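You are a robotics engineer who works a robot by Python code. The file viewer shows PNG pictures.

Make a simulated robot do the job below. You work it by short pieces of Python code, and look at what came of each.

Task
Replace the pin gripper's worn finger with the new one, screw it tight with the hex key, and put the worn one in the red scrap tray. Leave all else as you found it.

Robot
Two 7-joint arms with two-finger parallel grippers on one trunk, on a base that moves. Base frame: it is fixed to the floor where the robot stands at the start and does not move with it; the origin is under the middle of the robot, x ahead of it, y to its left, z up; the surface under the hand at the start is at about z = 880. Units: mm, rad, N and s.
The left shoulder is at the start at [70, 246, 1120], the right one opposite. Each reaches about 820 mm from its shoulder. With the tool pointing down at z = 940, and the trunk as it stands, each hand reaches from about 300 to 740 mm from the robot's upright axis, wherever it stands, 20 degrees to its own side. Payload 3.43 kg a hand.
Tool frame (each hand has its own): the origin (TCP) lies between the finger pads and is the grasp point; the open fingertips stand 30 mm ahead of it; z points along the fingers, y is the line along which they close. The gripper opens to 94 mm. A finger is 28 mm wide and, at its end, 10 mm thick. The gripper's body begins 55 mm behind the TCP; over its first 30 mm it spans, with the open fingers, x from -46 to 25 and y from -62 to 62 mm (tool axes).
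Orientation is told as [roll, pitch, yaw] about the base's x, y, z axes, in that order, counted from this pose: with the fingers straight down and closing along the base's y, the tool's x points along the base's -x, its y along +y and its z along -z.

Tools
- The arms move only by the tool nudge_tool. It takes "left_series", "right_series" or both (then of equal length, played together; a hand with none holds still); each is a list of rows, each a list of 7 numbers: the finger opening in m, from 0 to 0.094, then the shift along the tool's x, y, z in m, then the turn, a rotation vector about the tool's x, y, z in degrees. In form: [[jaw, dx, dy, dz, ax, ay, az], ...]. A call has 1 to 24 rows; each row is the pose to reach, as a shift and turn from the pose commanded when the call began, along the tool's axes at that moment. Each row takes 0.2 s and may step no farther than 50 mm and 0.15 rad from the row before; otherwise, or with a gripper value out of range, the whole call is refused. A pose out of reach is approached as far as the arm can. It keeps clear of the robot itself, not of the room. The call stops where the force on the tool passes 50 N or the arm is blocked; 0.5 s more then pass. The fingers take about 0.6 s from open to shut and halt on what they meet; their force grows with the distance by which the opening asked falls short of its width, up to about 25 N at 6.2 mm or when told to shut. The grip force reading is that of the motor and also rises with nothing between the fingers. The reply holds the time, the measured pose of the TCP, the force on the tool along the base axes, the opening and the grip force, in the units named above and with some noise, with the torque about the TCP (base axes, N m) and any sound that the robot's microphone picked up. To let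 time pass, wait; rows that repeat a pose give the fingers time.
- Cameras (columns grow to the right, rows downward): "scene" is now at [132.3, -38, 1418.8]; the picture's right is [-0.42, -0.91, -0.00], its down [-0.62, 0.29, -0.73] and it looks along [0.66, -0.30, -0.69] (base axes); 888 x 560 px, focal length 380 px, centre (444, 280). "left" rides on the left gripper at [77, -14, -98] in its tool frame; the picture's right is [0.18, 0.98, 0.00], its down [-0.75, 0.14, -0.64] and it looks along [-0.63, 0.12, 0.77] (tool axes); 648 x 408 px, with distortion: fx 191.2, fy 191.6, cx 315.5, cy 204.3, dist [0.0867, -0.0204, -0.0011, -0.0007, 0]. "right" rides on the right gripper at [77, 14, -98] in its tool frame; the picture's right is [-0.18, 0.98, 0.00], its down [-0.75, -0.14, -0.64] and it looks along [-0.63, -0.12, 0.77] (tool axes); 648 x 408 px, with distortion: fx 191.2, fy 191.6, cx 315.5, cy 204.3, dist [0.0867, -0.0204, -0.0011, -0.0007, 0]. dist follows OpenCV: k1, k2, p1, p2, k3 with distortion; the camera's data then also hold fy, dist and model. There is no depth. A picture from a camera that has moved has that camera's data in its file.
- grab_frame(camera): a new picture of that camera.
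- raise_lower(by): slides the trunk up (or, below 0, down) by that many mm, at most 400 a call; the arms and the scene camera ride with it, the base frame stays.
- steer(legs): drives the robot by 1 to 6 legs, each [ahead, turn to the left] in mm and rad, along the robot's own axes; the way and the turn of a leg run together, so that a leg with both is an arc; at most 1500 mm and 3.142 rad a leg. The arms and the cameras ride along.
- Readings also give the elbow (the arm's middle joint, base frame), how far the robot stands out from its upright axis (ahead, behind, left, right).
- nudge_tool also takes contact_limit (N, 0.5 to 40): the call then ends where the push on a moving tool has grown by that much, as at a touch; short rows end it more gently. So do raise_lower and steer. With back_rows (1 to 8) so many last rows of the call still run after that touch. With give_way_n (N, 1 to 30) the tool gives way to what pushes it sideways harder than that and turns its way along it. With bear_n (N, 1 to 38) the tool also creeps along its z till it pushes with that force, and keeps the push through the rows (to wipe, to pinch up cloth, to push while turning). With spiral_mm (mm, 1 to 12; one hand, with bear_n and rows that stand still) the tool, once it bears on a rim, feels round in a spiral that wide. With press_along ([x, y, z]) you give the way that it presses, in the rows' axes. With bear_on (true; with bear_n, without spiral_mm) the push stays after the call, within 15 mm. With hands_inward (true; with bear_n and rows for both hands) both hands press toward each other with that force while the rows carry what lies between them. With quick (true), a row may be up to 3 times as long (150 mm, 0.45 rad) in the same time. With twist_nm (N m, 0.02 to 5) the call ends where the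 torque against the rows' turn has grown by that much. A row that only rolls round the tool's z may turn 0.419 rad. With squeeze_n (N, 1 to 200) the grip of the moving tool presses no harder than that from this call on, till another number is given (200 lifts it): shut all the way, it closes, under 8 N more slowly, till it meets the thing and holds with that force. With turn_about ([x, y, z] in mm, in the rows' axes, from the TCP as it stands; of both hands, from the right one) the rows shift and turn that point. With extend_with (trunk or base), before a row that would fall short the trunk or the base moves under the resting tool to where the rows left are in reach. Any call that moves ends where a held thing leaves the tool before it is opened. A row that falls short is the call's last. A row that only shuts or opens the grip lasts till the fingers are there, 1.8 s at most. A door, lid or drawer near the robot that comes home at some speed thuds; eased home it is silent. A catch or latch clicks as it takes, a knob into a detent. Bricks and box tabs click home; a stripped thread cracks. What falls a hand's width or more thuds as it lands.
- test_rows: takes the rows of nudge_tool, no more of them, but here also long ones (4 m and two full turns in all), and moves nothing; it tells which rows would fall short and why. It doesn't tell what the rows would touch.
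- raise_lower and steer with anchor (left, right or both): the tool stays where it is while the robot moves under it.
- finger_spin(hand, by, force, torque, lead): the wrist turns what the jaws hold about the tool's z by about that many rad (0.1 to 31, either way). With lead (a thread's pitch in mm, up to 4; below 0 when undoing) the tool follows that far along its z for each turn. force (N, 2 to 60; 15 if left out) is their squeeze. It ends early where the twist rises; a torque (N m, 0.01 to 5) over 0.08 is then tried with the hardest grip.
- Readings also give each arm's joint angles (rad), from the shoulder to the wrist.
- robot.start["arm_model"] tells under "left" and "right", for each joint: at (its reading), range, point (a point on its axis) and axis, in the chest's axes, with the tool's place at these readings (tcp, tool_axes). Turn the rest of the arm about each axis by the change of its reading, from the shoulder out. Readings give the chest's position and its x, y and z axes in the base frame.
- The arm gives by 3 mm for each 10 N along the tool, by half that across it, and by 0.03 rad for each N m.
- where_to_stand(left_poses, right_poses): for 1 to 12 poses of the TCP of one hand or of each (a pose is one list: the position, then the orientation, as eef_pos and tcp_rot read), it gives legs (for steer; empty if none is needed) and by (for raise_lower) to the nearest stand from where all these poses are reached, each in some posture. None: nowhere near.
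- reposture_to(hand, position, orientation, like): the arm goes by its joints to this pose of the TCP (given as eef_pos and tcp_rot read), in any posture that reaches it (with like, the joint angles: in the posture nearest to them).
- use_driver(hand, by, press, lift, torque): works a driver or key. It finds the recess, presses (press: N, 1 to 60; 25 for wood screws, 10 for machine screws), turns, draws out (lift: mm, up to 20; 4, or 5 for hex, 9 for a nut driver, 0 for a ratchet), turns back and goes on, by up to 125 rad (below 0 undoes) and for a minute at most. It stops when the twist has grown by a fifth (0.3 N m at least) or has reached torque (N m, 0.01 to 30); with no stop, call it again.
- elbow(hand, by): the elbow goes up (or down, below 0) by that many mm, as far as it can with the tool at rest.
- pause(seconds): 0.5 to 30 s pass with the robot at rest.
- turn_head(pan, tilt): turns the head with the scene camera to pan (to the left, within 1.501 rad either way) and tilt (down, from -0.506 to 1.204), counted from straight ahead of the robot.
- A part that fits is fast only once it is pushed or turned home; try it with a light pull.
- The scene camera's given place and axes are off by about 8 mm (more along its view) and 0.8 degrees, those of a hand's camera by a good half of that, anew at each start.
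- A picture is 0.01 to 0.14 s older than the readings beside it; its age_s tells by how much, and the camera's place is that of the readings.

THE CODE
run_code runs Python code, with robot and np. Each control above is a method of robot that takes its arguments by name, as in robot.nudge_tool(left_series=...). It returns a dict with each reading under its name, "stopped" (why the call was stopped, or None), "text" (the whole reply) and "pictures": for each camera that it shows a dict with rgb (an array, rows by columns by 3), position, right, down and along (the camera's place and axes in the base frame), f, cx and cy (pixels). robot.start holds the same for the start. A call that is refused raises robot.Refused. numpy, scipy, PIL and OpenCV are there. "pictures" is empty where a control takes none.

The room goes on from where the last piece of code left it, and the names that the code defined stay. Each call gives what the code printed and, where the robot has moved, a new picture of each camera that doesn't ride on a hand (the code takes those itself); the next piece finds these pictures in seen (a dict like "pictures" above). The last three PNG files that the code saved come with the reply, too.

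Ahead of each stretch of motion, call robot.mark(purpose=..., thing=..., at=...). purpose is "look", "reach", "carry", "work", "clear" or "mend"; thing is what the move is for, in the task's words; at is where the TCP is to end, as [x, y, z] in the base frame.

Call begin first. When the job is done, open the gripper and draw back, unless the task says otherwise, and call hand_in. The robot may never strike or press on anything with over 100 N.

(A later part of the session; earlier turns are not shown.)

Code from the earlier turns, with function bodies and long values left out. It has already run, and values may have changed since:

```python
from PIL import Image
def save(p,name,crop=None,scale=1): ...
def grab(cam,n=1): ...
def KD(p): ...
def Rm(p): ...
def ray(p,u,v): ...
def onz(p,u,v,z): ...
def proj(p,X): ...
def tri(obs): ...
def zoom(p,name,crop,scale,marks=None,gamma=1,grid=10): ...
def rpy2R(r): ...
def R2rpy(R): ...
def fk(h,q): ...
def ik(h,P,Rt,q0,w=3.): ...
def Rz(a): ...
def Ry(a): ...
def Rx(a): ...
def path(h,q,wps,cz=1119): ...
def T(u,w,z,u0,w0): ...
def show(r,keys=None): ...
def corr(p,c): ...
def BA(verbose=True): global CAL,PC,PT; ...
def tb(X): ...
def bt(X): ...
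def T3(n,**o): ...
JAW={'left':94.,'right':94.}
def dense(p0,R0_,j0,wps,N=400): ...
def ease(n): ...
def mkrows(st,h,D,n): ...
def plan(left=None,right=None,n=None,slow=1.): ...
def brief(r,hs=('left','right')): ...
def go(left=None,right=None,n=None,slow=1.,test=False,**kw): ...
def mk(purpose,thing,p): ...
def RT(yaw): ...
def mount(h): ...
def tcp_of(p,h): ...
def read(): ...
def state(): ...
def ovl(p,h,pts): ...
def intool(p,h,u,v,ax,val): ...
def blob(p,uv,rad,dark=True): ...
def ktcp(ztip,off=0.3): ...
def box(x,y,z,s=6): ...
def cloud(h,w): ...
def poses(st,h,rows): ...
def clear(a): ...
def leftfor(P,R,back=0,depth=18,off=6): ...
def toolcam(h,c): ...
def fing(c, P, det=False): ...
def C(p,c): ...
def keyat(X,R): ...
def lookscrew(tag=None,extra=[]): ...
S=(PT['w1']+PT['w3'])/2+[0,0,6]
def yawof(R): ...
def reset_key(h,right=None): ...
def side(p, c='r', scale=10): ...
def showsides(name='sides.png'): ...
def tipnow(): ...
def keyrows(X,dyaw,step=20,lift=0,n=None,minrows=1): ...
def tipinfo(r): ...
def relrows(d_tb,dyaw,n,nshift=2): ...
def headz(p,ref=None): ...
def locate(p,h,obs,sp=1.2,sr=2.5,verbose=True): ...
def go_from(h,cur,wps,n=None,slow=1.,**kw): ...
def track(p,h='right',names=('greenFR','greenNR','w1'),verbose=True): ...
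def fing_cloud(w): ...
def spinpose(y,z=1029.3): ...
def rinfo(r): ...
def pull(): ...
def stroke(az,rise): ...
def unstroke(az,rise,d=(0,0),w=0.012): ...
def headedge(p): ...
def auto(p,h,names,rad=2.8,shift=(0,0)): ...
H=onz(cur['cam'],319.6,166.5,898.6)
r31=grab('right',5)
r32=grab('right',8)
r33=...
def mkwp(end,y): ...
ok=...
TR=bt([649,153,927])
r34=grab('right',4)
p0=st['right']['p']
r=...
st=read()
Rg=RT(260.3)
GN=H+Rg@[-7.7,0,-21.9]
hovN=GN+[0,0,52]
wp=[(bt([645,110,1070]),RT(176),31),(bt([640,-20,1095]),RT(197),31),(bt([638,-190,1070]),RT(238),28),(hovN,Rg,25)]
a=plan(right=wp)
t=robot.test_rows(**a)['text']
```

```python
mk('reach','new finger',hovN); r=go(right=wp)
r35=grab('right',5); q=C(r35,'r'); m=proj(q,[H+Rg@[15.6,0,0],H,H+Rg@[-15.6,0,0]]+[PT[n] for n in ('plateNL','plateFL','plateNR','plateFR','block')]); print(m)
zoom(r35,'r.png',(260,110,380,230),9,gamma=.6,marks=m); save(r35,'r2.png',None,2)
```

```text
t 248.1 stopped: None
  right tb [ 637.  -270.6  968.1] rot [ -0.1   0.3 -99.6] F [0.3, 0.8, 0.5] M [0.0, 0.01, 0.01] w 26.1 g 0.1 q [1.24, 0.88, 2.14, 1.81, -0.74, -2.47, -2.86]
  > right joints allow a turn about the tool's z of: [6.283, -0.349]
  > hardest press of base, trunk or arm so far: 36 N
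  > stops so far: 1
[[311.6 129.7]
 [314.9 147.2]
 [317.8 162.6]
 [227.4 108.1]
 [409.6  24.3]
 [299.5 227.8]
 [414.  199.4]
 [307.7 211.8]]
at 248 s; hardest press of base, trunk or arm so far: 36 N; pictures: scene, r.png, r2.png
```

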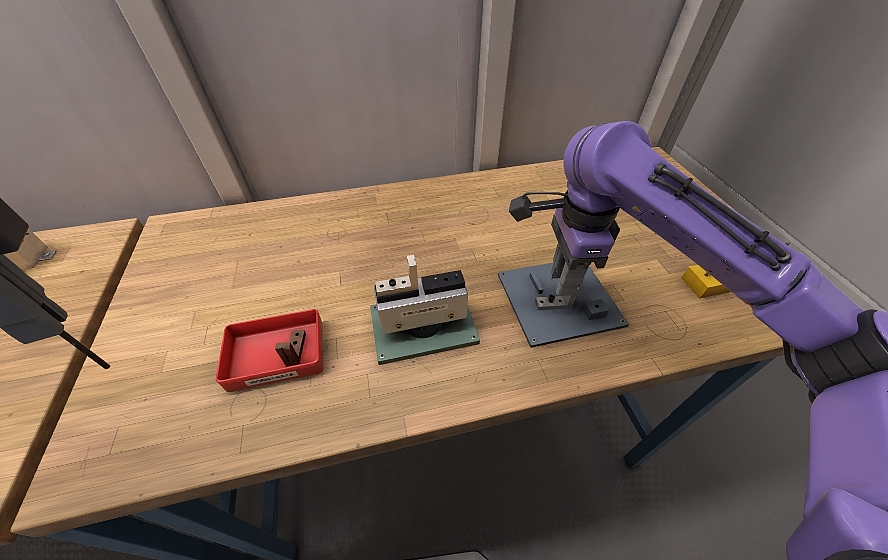

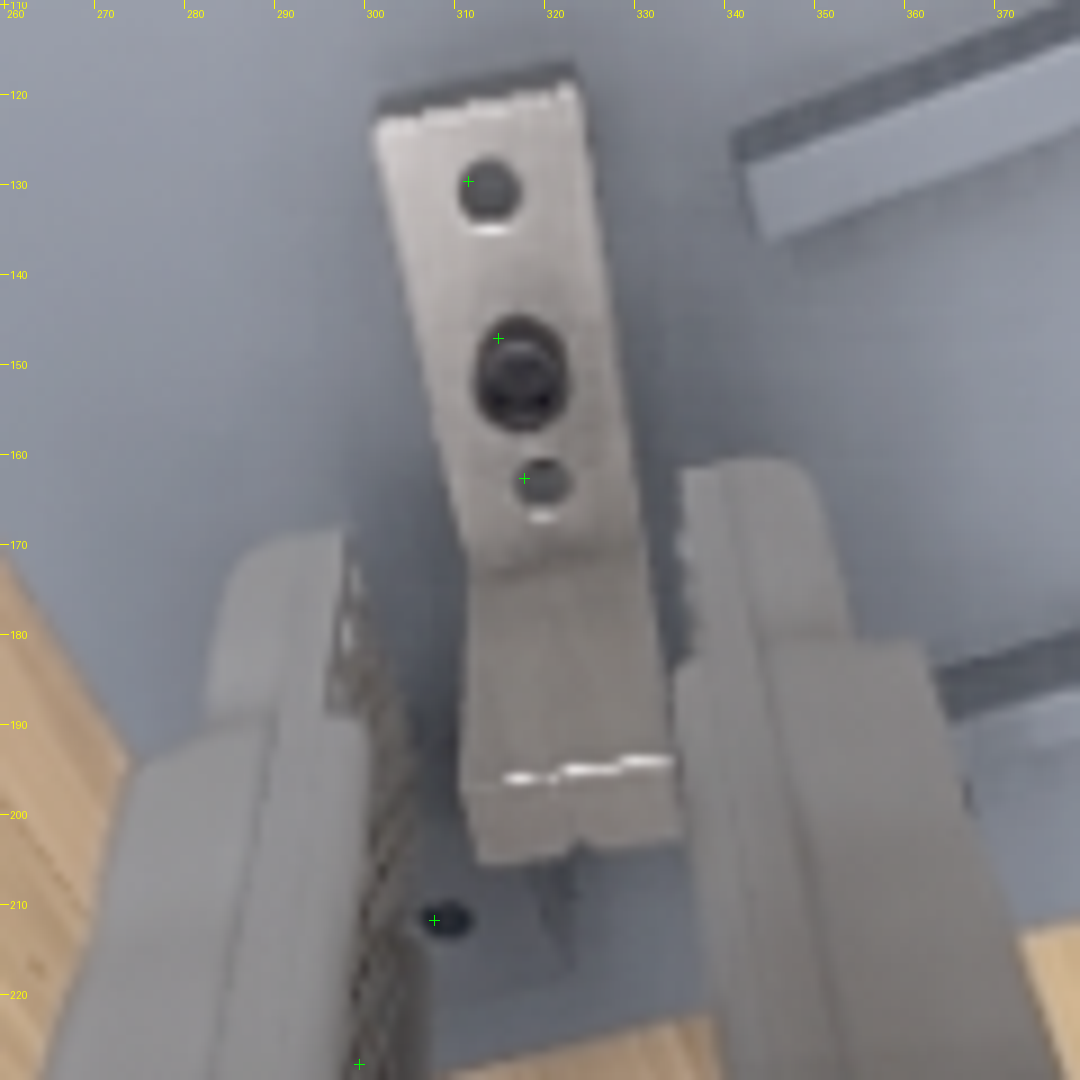

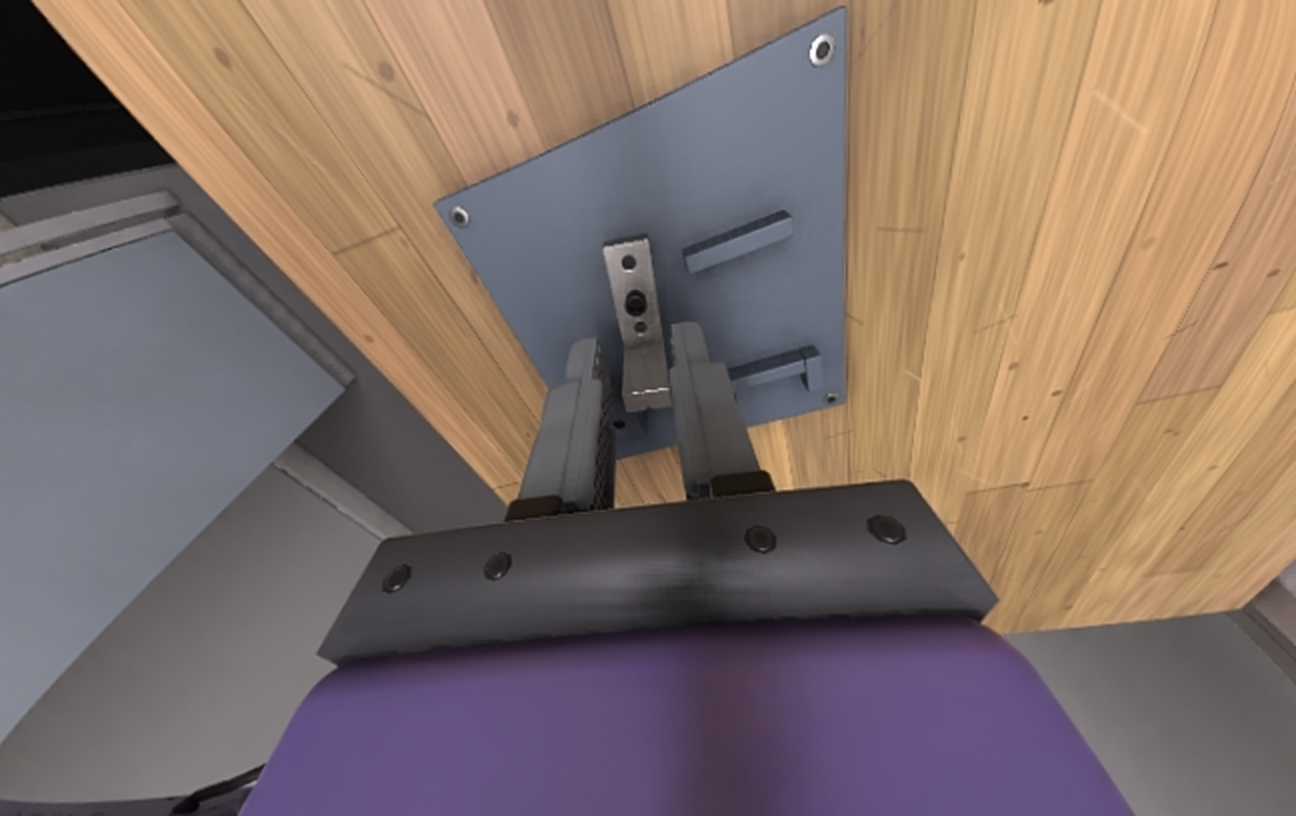

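```python
obs=[('plateNL',blob(r35,(229.5,108),3.2)),('plateFL',blob(r35,(411,24.5),4.2)),('plateFR',blob(r35,(415.5,199.2),2.4)),('block',(309.2,211.7))]; print(obs)
cur=locate(r35,'right',obs)
h1=onz(cur['cam'],314,131.2,898.6); h3=onz(cur['cam'],319.8,163.6,898.6); print(tb(h1),tb(h3),np.linalg.norm(h1-h3))
ey=tb(h1-h3); yN=np.degrees(np.arctan2(-ey[1],-ey[0]))%360; print(yN)
Rg=RT(yN); H=(h1+h3)/2; GN=H+Rg@[-7.7,0,-21.9]
mk('reach','new finger',GN)
r=go_from('right',cur,[(GN+[0,0,35],Rg,25),(GN+[0,0,12],Rg,25)],n=3)
r36=grab('right',4); c=locate(r36,'right',auto(r36,'right',['plateNL'],4,(1,0))+auto(r36,'right',['plateFL'],5.2,(1,0))+auto(r36,'right',['plateFR'],2.6,(1,0)))
zoom(r36,'r.png',(260,120,380,240),9,gamma=.6,marks=proj(c['cam'],[h1,h3])); print(c['R'].T@(GN-c['p']))
```

```text
[('plateNL', (np.float64(229.0), np.float64(108.64))), ('plateFL', (np.float64(411.11), np.float64(24.59))), ('plateFR', (np.float64(415.21), np.float64(199.46))), ('block', (309.2, 211.7))]
locate [636.95, -271.48, 968.66] [-0.19, 0.38, -99.52] res [0.06, -0.05, 0.06, 0.02, -0.01, -0.1, -0.25, 0.12]
[ 640.9 -247.2  898.6] [ 635.6 -277.7  898.6] 30.979984656398724
260.0756021802352
t 249.4 stopped: None
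  right tb [ 636.7 -268.1  932.8] rot [  -0.2   -0.3 -100. ] F [0.8, 0.9, -0.2] M [0.02, -0.02, 0.0] w 26.1 g 0.0 q [1.15, 0.87, 2.15, 1.82, -0.87, -2.39, -2.91]
  > right joints allow a turn about the tool's z of: [6.283, -0.349]
  > hardest press of base, trunk or arm so far: 36 N
  > stops so far: 1
locate [637.19, -268.84, 932.06] [-0.22, -0.26, -100.16] res [-0.04, 0.04, 0.06, -0.01, -0.07, 0.01]
[-1.2 -0.  11.6]
at 249 s; hardest press of base, trunk or arm so far: 36 N; pictures: scene, r.png
```

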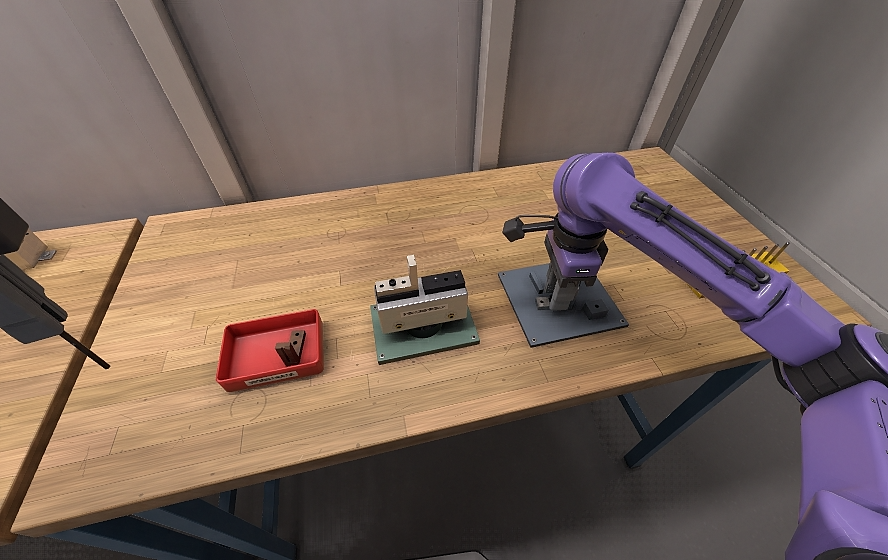

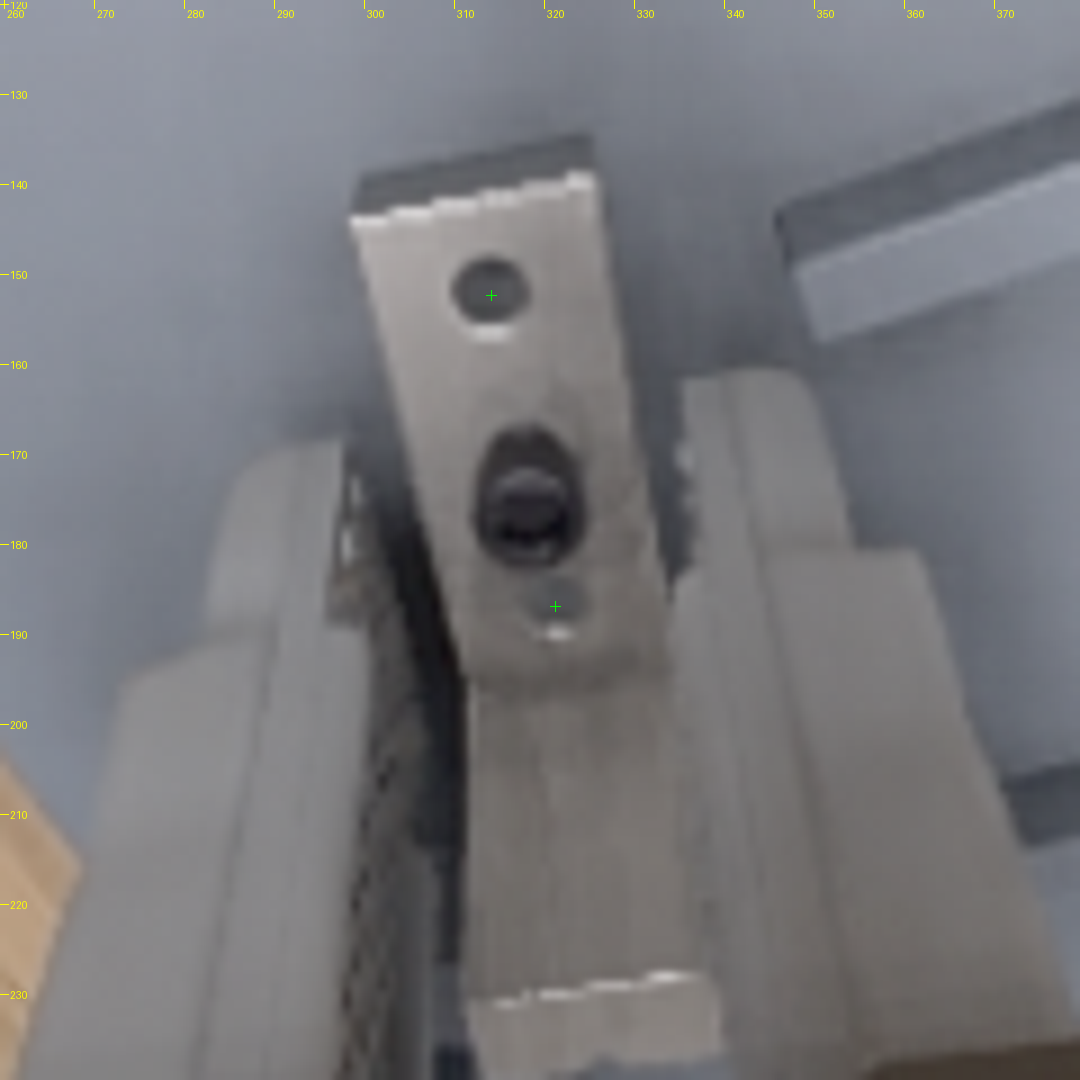

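```python
r=robot.nudge_tool(right_series=[[0.025,-0.0008,0,z/1000,0,0,0] for z in (4,8,11.2)],contact_limit=4); rinfo(r)
if not r['stopped']:
    r=robot.nudge_tool(right_series=[[0.021,0,0,0,0,0,0],[0,0,0,0,0,0,0]]); JAW['right']=0; rinfo(r)
r37=grab('right',8)
zoom(r37,'r.png',(280,130,360,210),12,gamma=.6,grid=5); zoom(r32,'r0.png',(280,130,360,210),12,gamma=.5,grid=5)
c37=locate(r37,'right',auto(r37,'right',['plateNL'],4.3,(1,0))+auto(r37,'right',['plateFL'],5.6,(1,0))+auto(r37,'right',['plateFR'],2.7,(1,0)))
print(blob(r37,(314,159),5.5),blob(r32,(313.8,159.4),5.5),blob(r33,(313.8,159.4),5.5))
```

```text
t 250.4 None [ 636.2 -269.9  922.1] yaw -100.0 F [0.7 0.1 0. ] M [0.0, -0.04, 0.01] w 26.1 [1.12, 0.88, 2.16, 1.83, -0.91, -2.37, -2.94] []
t 251.1 None [ 636.5 -269.9  921.9] yaw -100.0 F [-0.1  0.9  0.3] M [0.0, -0.03, 0.02] w 20.0 [1.12, 0.88, 2.16, 1.82, -0.92, -2.37, -2.94] ['left_mean force: [0.01, -0.02, -0.12]', 'right_mean force: [-0.04, -0.19, 0.02]']
locate [636.93, -269.54, 921.61] [-0.17, -0.15, -100.11] res [0.12, 0.15, 0.09, -0.11, -0.39, 0.01]
(np.float64(314.17), np.float64(157.61)) (np.float64(313.84), np.float64(160.58)) (np.float64(313.89), np.float64(159.65))
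at 251 s; hardest press of base, trunk or arm so far: 36 N; pictures: scene, r.png, r0.png
```

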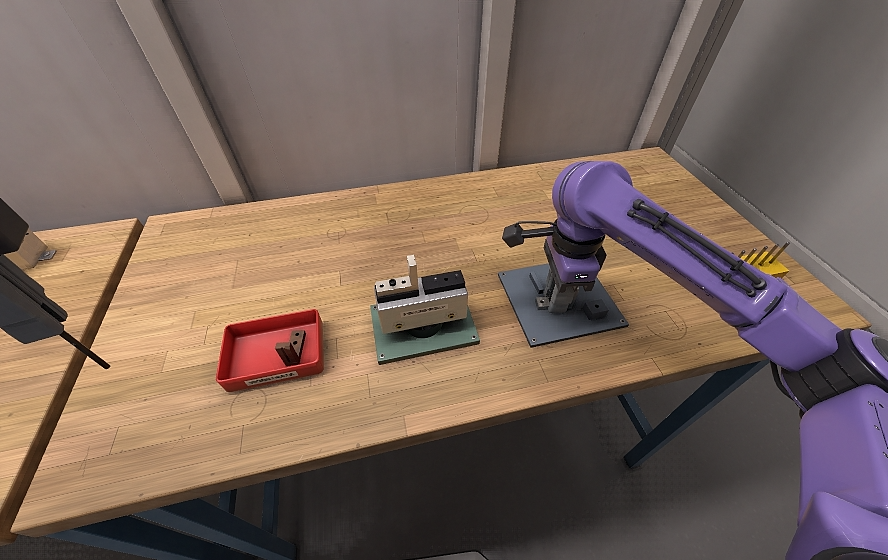

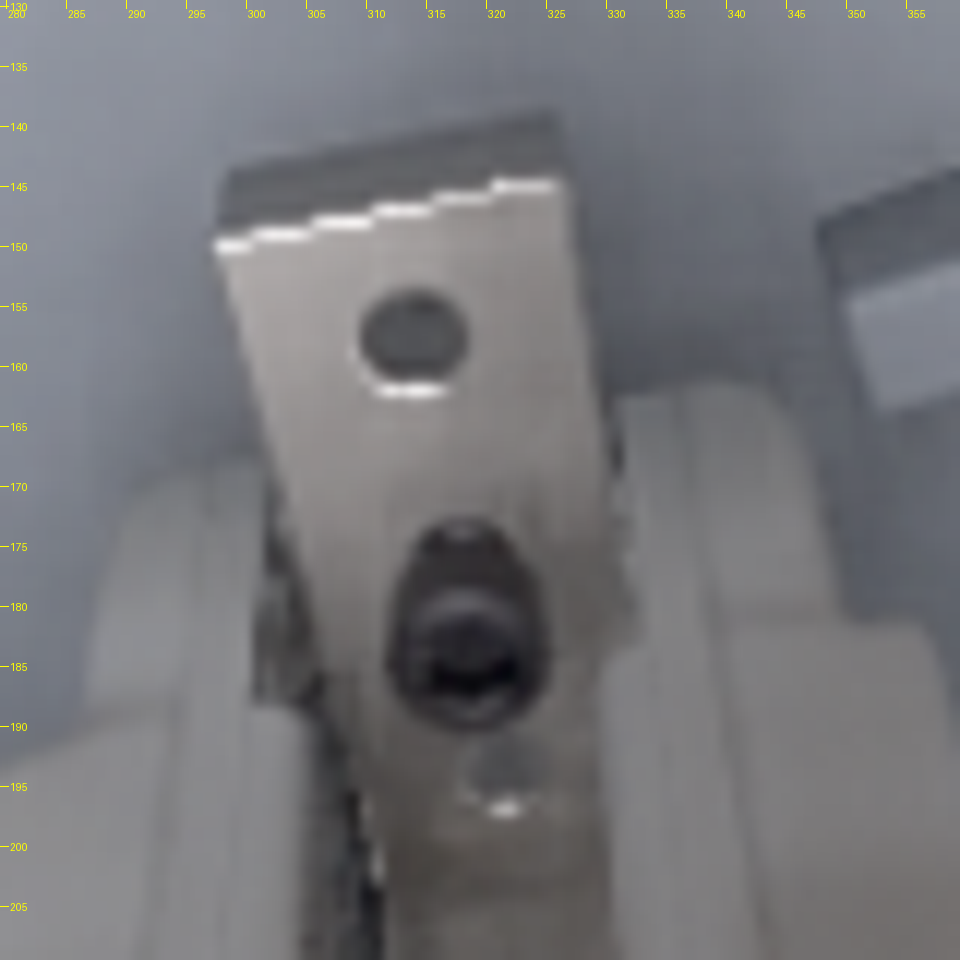

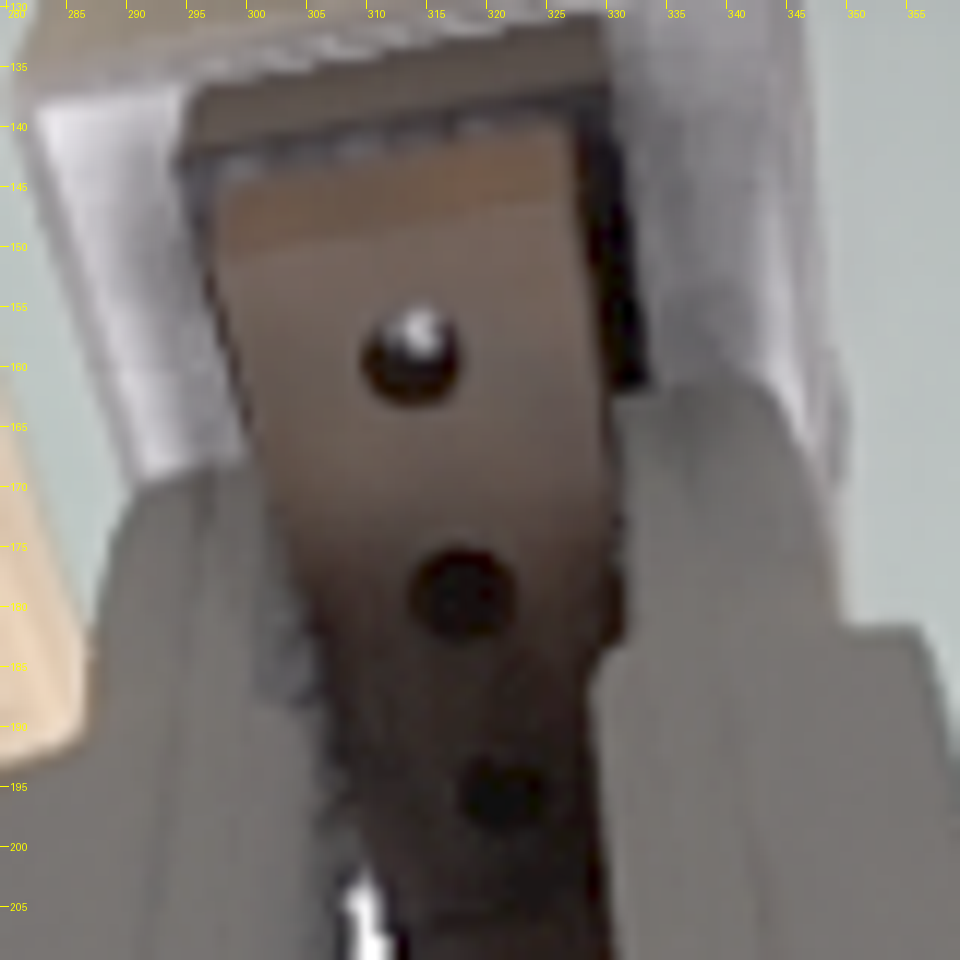

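```python
zf=c37['p'][2]-898.6
f1=intool(r37,'right',314,158,2,zf); f3=intool(r37,'right',321.5,193.7,2,zf); print(f1,f3)
FM=np.array([(f1[0]+f3[0])/2,0,zf]); print(FM)
def seat(h): return np.r_[S[:2],996.9+h]-RT(90)@FM
st=read(); p0=st['right']['p']
wp=[(p0+[0,0,25],RT(258),0),(bt([640,-245,1020]),RT(215),0),(bt([647,-160,1068]),RT(140),0),(seat(36)+bt([0,-10,0]),RT(93),0),(seat(20),RT(90),0)]
a=plan(right=wp); t=robot.test_rows(**a)['text']; print(len(a['right_series']),t)
for p_,R_,w_ in poses(st,'right',a['right_series']): print(tb(p_+R_@(FM+[0,0,14])),round(yawof(R_)))
```

```text
[22.8  0.1 23. ] [-8.1  0.2 23. ]
[ 7.4  0.  23. ]
23 every row is in reach
[ 638.9 -262.1  911.1] -102
[ 640.  -261.1  932.6] -110
[ 641.3 -258.   949.1] -118
[ 642.8 -253.5  961.7] -126
[ 644.2 -248.2  971.6] -134
[ 645.5 -242.8  979.9] -142
[ 646.7 -237.6  987.6] -150
[ 647.8 -231.7  995.1] -158
[ 648.9 -224.9 1002.4] -166
[ 649.9 -217.4 1009.2] -174
[ 650.7 -209.4 1015.3] 178
[ 651.4 -200.8 1020.7] 171
[ 652.  -191.8 1025.1] 163
[ 652.4 -182.5 1028.4] 155
[ 652.6 -172.9 1030.4] 147
[ 652.6 -163.2 1031. ] 139
[ 652.6 -153.8 1030.7] 131
[ 652.6 -144.2 1030. ] 123
[ 652.4 -133.7 1028.5] 115
[ 652.1 -121.8 1026. ] 107
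[ 651.5 -107.5 1022.5] 99
[ 650.7  -93.9 1018.2] 93
[ 650.4  -84.9 1002.9] 90
at 251 s; hardest press of base, trunk or arm so far: 36 N; pictures: scene
```

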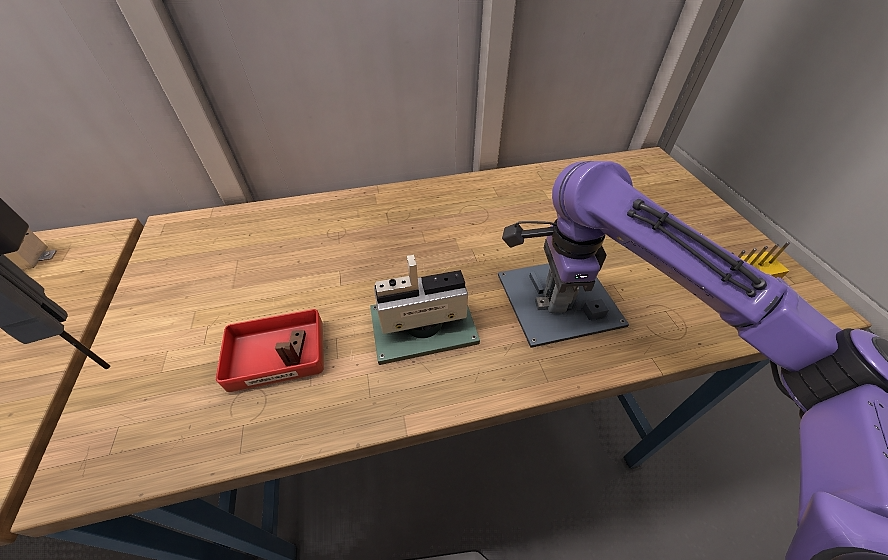

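```python
wp[-1]=(seat(17),RT(90),0); wp[-2]=(seat(33)+bt([0,-8,0]),RT(93),0)
mk('carry','new finger',seat(17)); r=go(right=wp)
r38=grab('right',8); s38=grab('scene',4)
zoom(r38,'r.png',(260,110,380,230),9,gamma=.5); zoom(r33,'r0.png',(260,110,380,230),9,gamma=.5); zoom(s38,'s.png',(400,225,490,305),10,gamma=.6)
```

```text
t 256.2 stopped: None
  right tb [ 649.8  -75.3 1036.2] rot [ 0.  -0.1 90.2] F [0.8, -0.7, -0.4] M [-0.02, -0.01, 0.01] w 20.0 g 24.8 q [2.08, 0.39, 1.31, 1.57, -0.52, -1.85, 0.0]
  > right joints allow a turn about the tool's z of: [3.84, -3.665]
  > hardest press of base, trunk or arm so far: 36 N
  > stops so far: 1
at 256 s; hardest press of base, trunk or arm so far: 36 N; pictures: scene, r.png, r0.png, s.png
```

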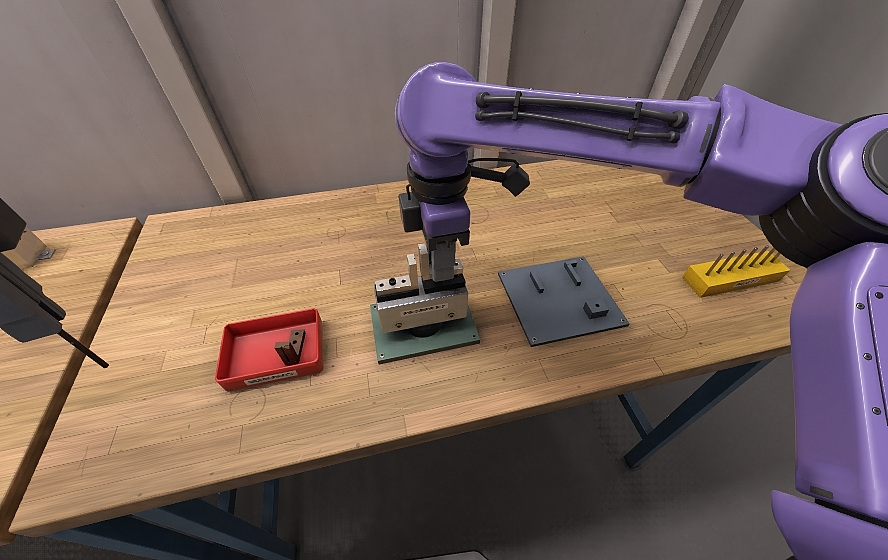

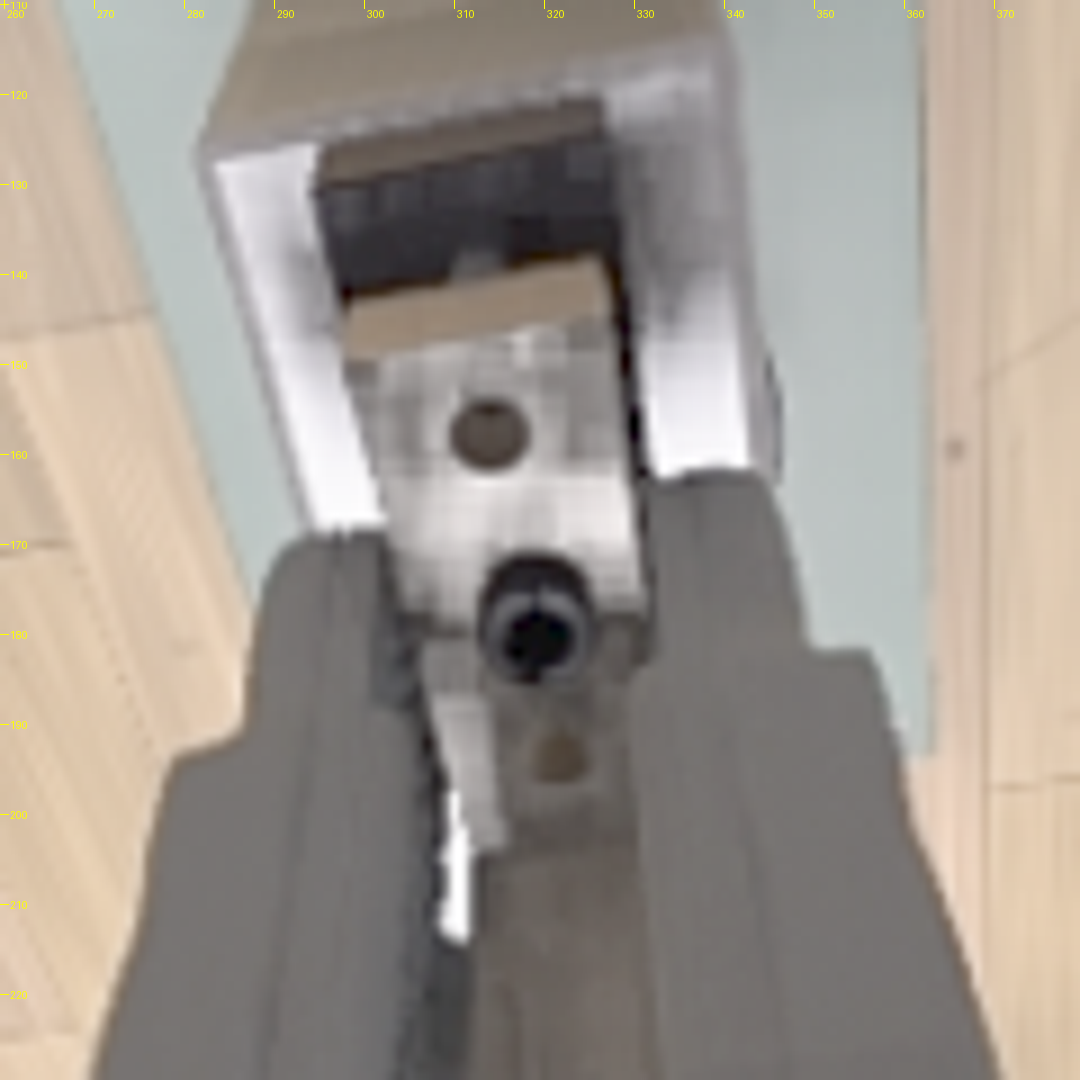

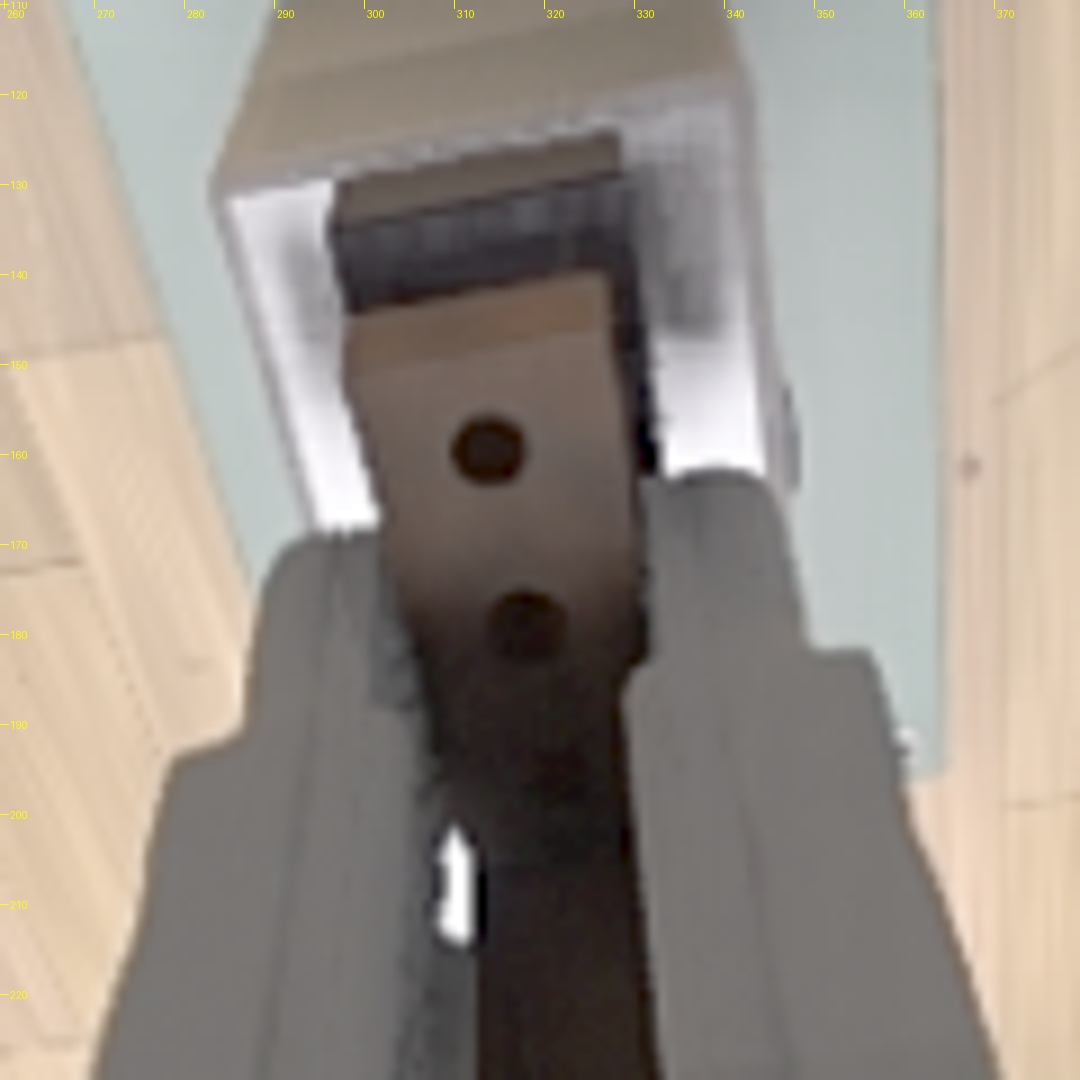

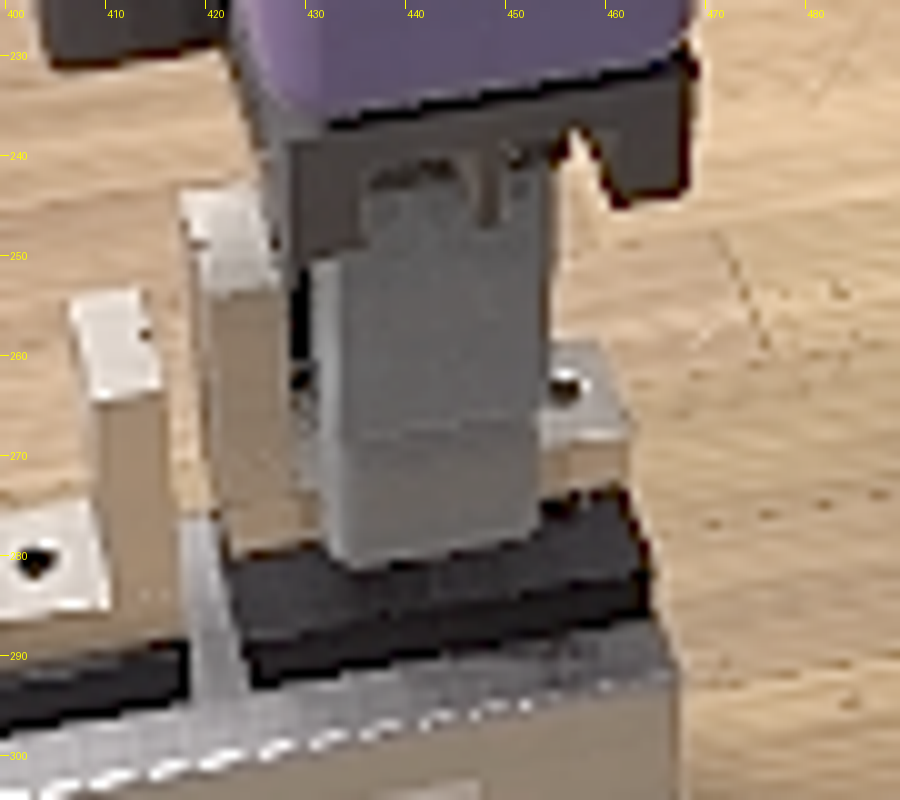

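```python
from scipy.ndimage import map_coordinates, gaussian_filter
from scipy.optimize import minimize
def gray(p): return gaussian_filter(np.sqrt(p['rgb'].astype(float).mean(2)),0.7)
def match(refp,refcam,p,cam,uv,z,rad=4):
    g0,g1=gray(refp),gray(p); d=np.arange(-rad,rad+.1,1.); U,V=np.meshgrid(uv[0]+d,uv[1]+d)
    X=np.array([onz(refcam,u,v,z) for u,v in zip(U.ravel(),V.ravel())]); a=map_coordinates(g0,[V.ravel(),U.ravel()],order=1); a=(a-a.mean())/a.std()
    q=proj(cam,X)
    def cost(s):
        b=map_coordinates(g1,[q[:,1]+s[1],q[:,0]+s[0]],order=1); return -(a*(b-b.mean())).mean()/(b.std()+1e-6)
    gs=[(i,j) for i in np.arange(-4,4.1,.5) for j in np.arange(-4,4.1,.5)]; s=minimize(cost,min(gs,key=cost),method='Nelder-Mead',options=dict(xatol=.01,initial_simplex=np.array(min(gs,key=cost))+np.array([[0,0],[.3,0],[0,.3]])))
    Xc=onz(refcam,*uv,z); return Xc,proj(cam,Xc)[0]+s.x,-s.fun
def relocate(refp,refcam,p,LM,h='right'):
    obs=[]; cs=[]
    for uv,z in LM:
        X,q,c=match(refp,refcam,p,C(p,h[0]),uv,z); cs.append(round(c,2))
        if c>0.88: obs.append((X,q))
    print(cs); return locate(p,h,obs)
c31=locate(r31,'right',[('w1',(315.1,158.6)),('w2',(318.9,178.1)),('w3',(322.2,195))]+auto(r31,'right',['greenFR','greenNR'],2.8,(-.5,-.5)))
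LM=[((281.5,137.5),977),((295.5,135.8),977),((329,130),977),((369.8,166),880),(tuple(proj(c31['cam'],PT['greenFR'])[0]),895),(tuple(proj(c31['cam'],PT['greenNR'])[0]),894)]
c33=relocate(r31,c31['cam'],r33,LM)
c38=relocate(r31,c31['cam'],r38,LM)
print(intool(r38,'right',314,157.7,2,zf),intool(r38,'right',321.6,193.6,2,zf))
print('target',tb(seat(0)),'err',tb(c38['p']+c38['R']@FM-np.r_[S[:2],996.9]))
```

```text
locate [651.17, -77.24, 1017.82] [-0.16, 0.09, 90.13] res [0.02, 0.14, 0.03, 0.15, 0.03, 0.09, 0.29, -0.25, -0.37, -0.22]
[np.float64(0.99), np.float64(0.99), np.float64(0.98), np.float64(0.95), np.float64(0.99), np.float64(0.99)]
locate [650.8, -78.55, 1033.65] [-0.16, -0.04, 90.13] res [0.27, -0.01, -0.33, 0.24, 0.18, 0.01, 0.15, -0.16, -0.17, -0.04, -0.08, -0.1]
[np.float64(0.97), np.float64(0.98), np.float64(0.96), np.float64(0.94), np.float64(0.99), np.float64(0.98)]
locate [649.72, -76.19, 1036.63] [-0.0, 0.09, 90.25] res [0.25, 0.04, -0.4, 0.15, 0.2, -0.03, 0.04, -0.14, -0.14, 0.0, -0.02, 0.02]
[23.1  0.1 23. ] [-8.   0.3 23. ]
target [ 650.4  -77.5 1019.9] err [-0.7  1.3 16.7]
at 256 s; hardest press of base, trunk or arm so far: 36 N; pictures: none, as the robot has not moved
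```

```python
FM=np.array([7.5,0.1,23.0])
def seaterr():
    p=grab('right',6); c=relocate(r31,c31['cam'],p,LM); e=c['p']+c['R']@FM-np.r_[S[:2],996.9]; print('err',np.round(tb(e),2).tolist()); return p,c,e
mk('carry','new finger',seat(0))
r=go_from('right',c38,[(seat(13),RT(90),0),(seat(9.5),RT(90),0)],n=3,contact_limit=4)
r39,c39,e=seaterr()
if not r['stopped'] and np.linalg.norm(e[:2])<1.5:
    d=c39['R'].T@(-e); 
    rows=[[0.,d[0]/1000,d[1]/1000,z/1000,0,0,0] for z in (1,3,5,7,d[2]-1,d[2]+0.5,d[2]+2.5)]
    r=robot.nudge_tool(right_series=rows,contact_limit=5); rinfo(r)
    r40,c40,e=seaterr(); zoom(r40,'r.png',(260,110,380,230),9,gamma=.5)
    zoom(grab('scene',4),'s.png',(400,225,490,305),10,gamma=.6)
```

```text
t 257.3 stopped: None
  right tb [ 651.3  -77.8 1028.5] rot [-0.   0.1 89.8] F [-0.5, 0.8, -1.4] M [-0.01, 0.05, 0.01] w 20.0 g 24.7 q [2.07, 0.4, 1.31, 1.58, -0.54, -1.83, 0.0]
  > right joints allow a turn about the tool's z of: [3.84, -3.665]
  > hardest press of base, trunk or arm so far: 36 N
  > stops so far: 1
[np.float64(0.99), np.float64(1.0), np.float64(0.96), np.float64(0.92), np.float64(0.99), np.float64(0.99)]
locate [651.15, -78.24, 1028.24] [0.05, 0.13, 89.74] res [0.18, 0.22, -0.2, 0.14, 0.36, -0.14, -0.1, -0.08, -0.25, -0.01, -0.03, -0.08]
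err [0.59, -0.93, 8.36]
t 259.0 stopped in row 6 (right hand): the force on the tool changed by as much as was asked; the commanded pose now lies on the row's line, as far along as the tool got [ 651.3  -76.5 1023.3] yaw 89.8 F [-0.3 -0.8 -2.8] M [-0.02, 0.0, 0.03] w 20.0 [2.07, 0.39, 1.3, 1.59, -0.55, -1.82, 0.0] []
[np.float64(0.99), np.float64(1.0), np.float64(0.98), np.float64(0.93), np.float64(0.99), np.float64(0.99)]
locate [650.43, -77.48, 1024.51] [0.08, 0.15, 89.78] res [0.16, -0.1, -0.34, 0.11, 0.17, -0.0, 0.35, -0.18, -0.06, 0.12, -0.2, -0.01]
err [-0.13, -0.18, 4.63]
at 259 s; hardest press of base, trunk or arm so far: 36 N; pictures: scene, r.png, s.png
```

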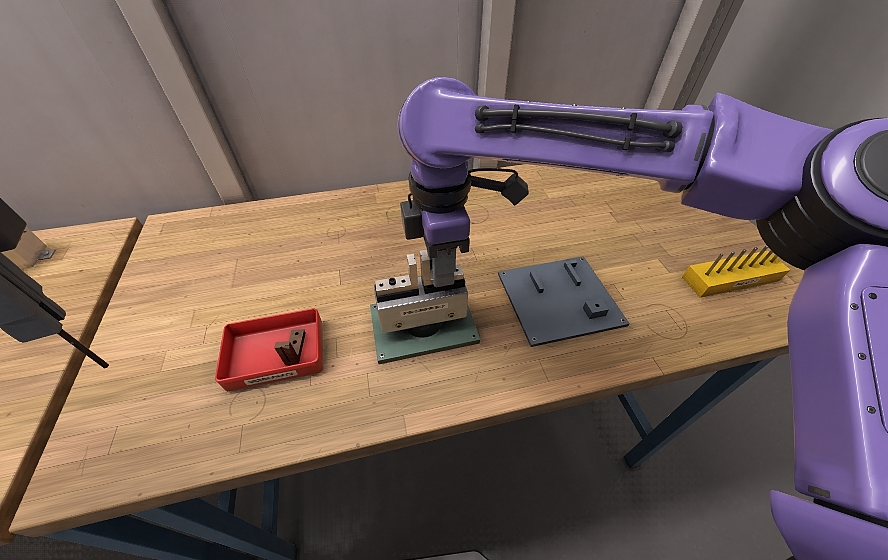

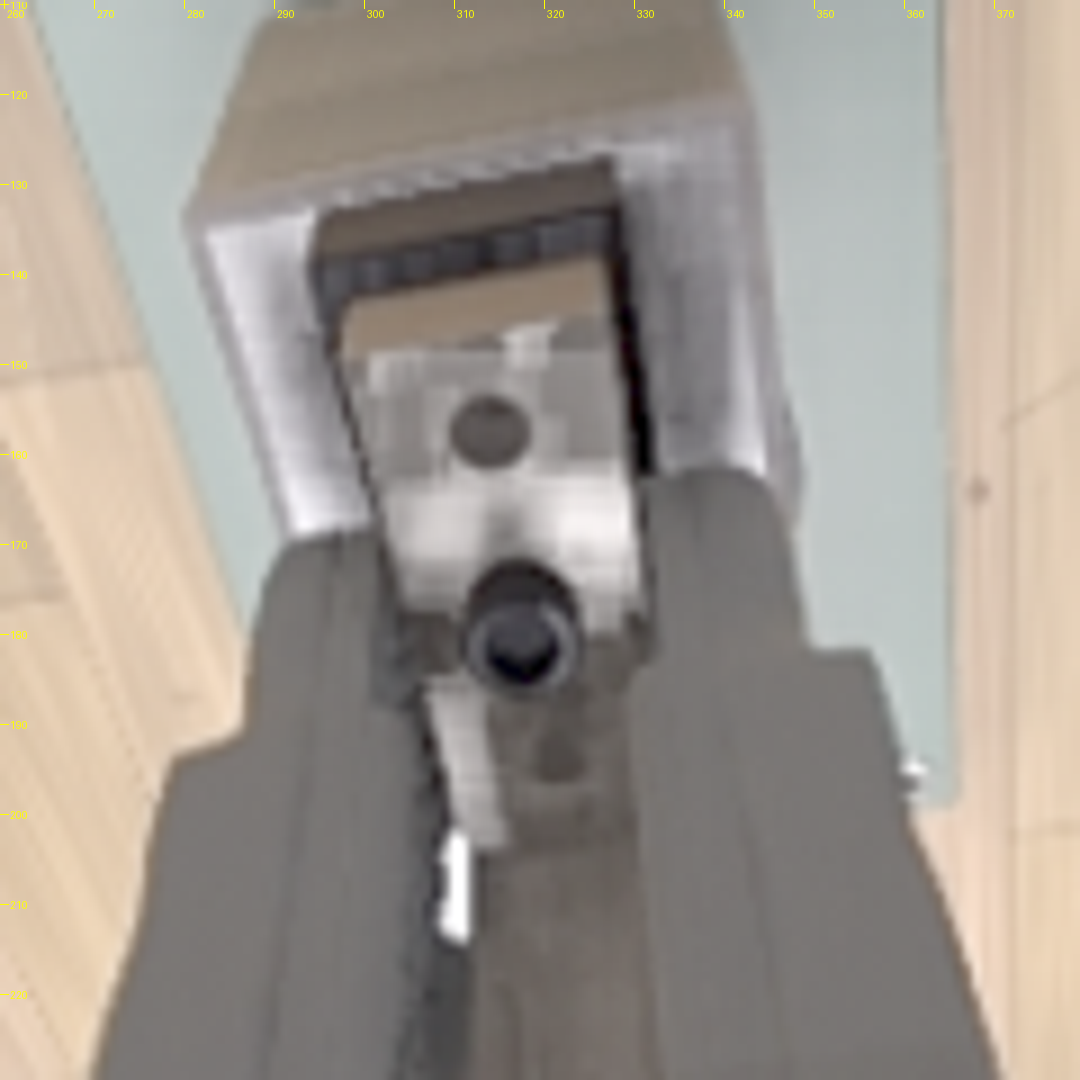

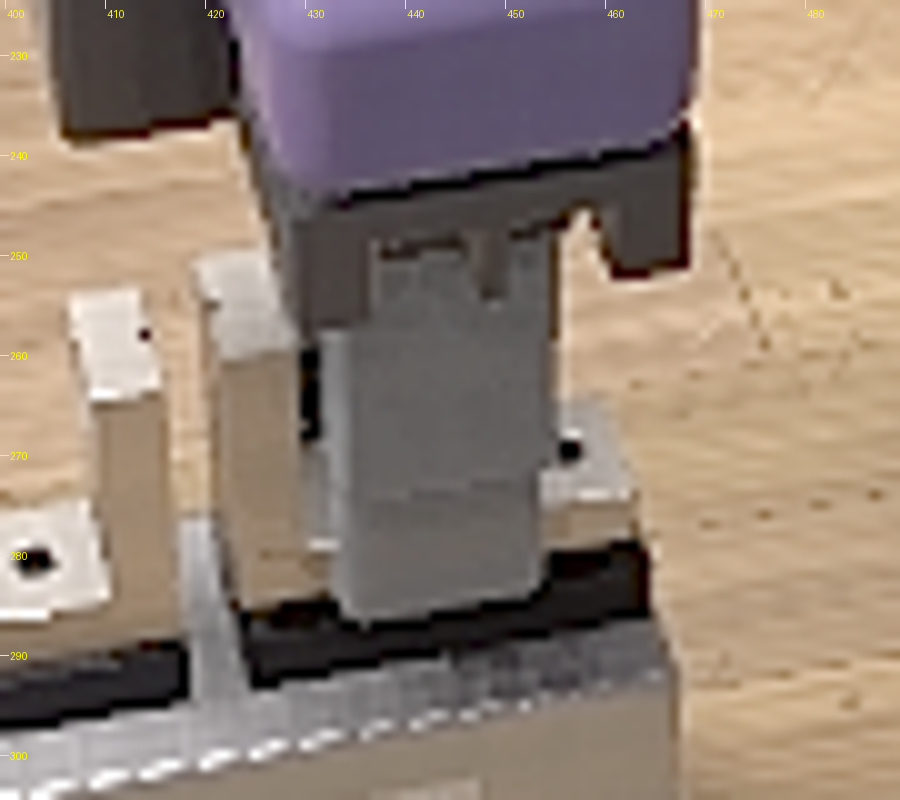

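```python
r=robot.pause(seconds=0.6); rinfo(r)
r41,c41,e=seaterr()
Image.fromarray(np.hstack([np.array(Image.fromarray((255*(p['rgb'][138:205,295:340]/255.)**.5).astype(np.uint8)).resize((360,536),Image.BICUBIC)) for p in (r38,r39,r40,r41)])).save('r.png')
```

```text
t 259.6 None [ 651.2  -76.5 1023.3] yaw 89.8 F [ 1.9 -1.4 -1.5] M [-0.06, -0.05, 0.05] w 20.0 [2.07, 0.4, 1.3, 1.59, -0.55, -1.82, 0.0] ['left_mean force: [0.24, 0.09, -0.19]', 'right_mean force: [0.53, -1.16, -1.84]']
[np.float64(0.99), np.float64(1.0), np.float64(0.98), np.float64(0.91), np.float64(0.98), np.float64(0.99)]
locate [650.3, -77.57, 1024.68] [-0.03, 0.13, 89.81] res [0.11, -0.1, -0.36, 0.1, 0.24, -0.02, 0.41, -0.21, -0.07, 0.04, -0.23, 0.11]
err [-0.22, -0.26, 4.8]
at 260 s; hardest press of base, trunk or arm so far: 36 N; pictures: scene, r.png
```

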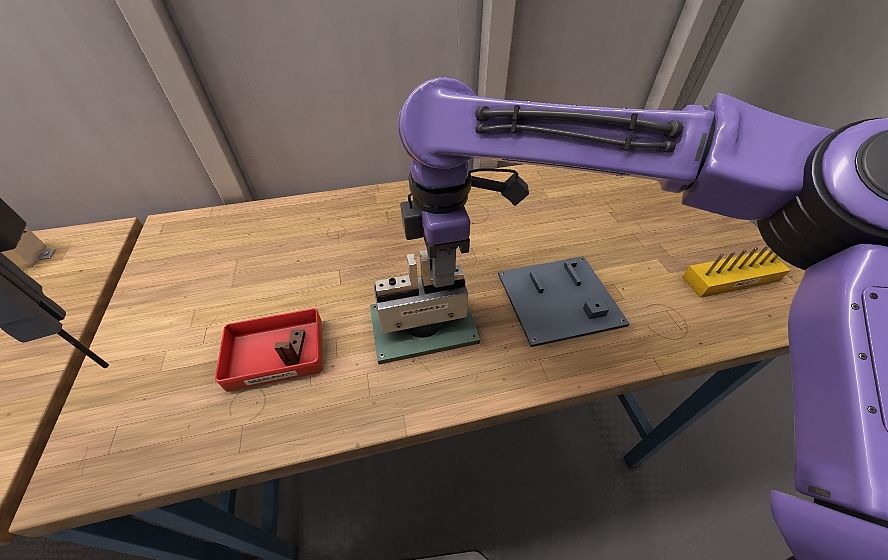

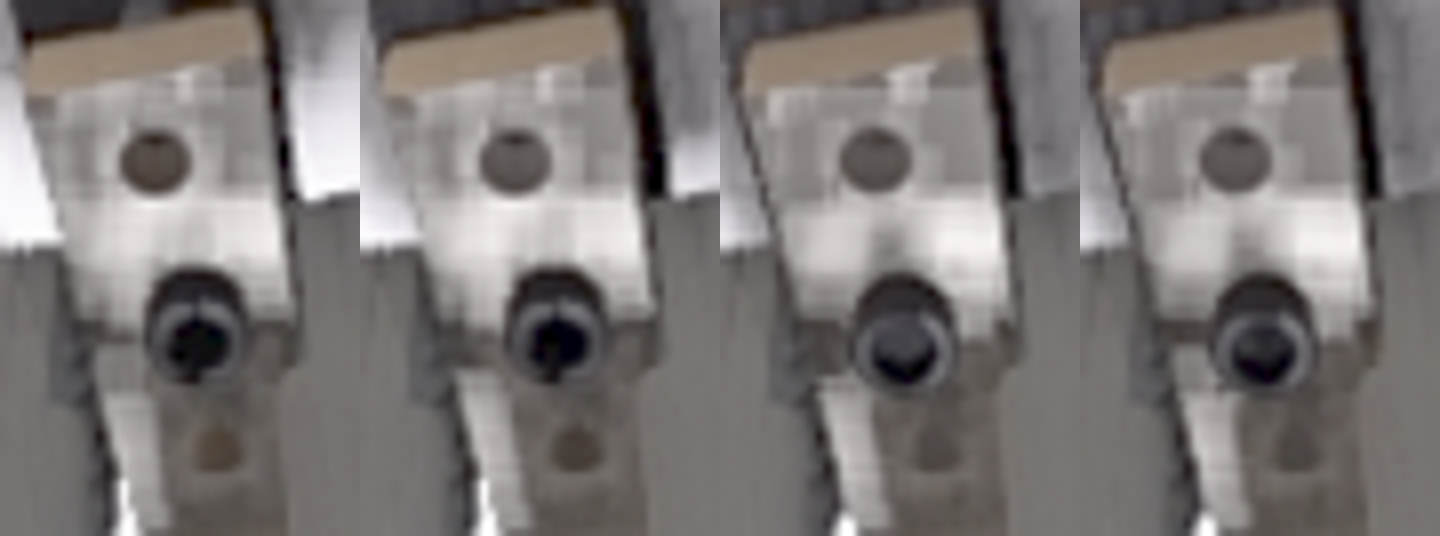

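```python
d=c41['R'].T@bt([0.3,-0.1,0])
rows=[[0.,d[0]/1000,d[1]/1000,z/1000,0,0,0] for z in (0.5,1.5,2.5,3.5,4.5,5.5,6.5,7.5,8.5)]
r=robot.nudge_tool(right_series=rows,contact_limit=10); rinfo(r)
r42,c42,e=seaterr(); zoom(r42,'r.png',(260,110,380,230),9,gamma=.5)
zoom(grab('scene',4),'s.png',(400,225,490,305),10,gamma=.6)
```

```text
t 262.2 stopped in row 9 (right hand): the force on the tool changed by as much as was asked; the commanded pose now lies on the row's line, as far along as the tool got [ 650.1  -76.2 1020.6] yaw 89.8 F [ 0.2 -0.4  0.6] M [0.03, -0.02, 0.05] w 20.0 [2.06, 0.4, 1.29, 1.59, -0.55, -1.81, -0.0] []
[np.float64(0.99), np.float64(1.0), np.float64(0.99), np.float64(0.93), np.float64(0.99), np.float64(1.0)]
locate [650.47, -77.36, 1020.21] [0.03, 0.05, 89.9] res [0.11, -0.03, -0.16, 0.25, 0.04, 0.14, 0.12, -0.16, -0.08, -0.13, 0.01, -0.13]
err [-0.06, -0.01, 0.32]
at 262 s; hardest press of base, trunk or arm so far: 36 N; pictures: scene, r.png, s.png
```

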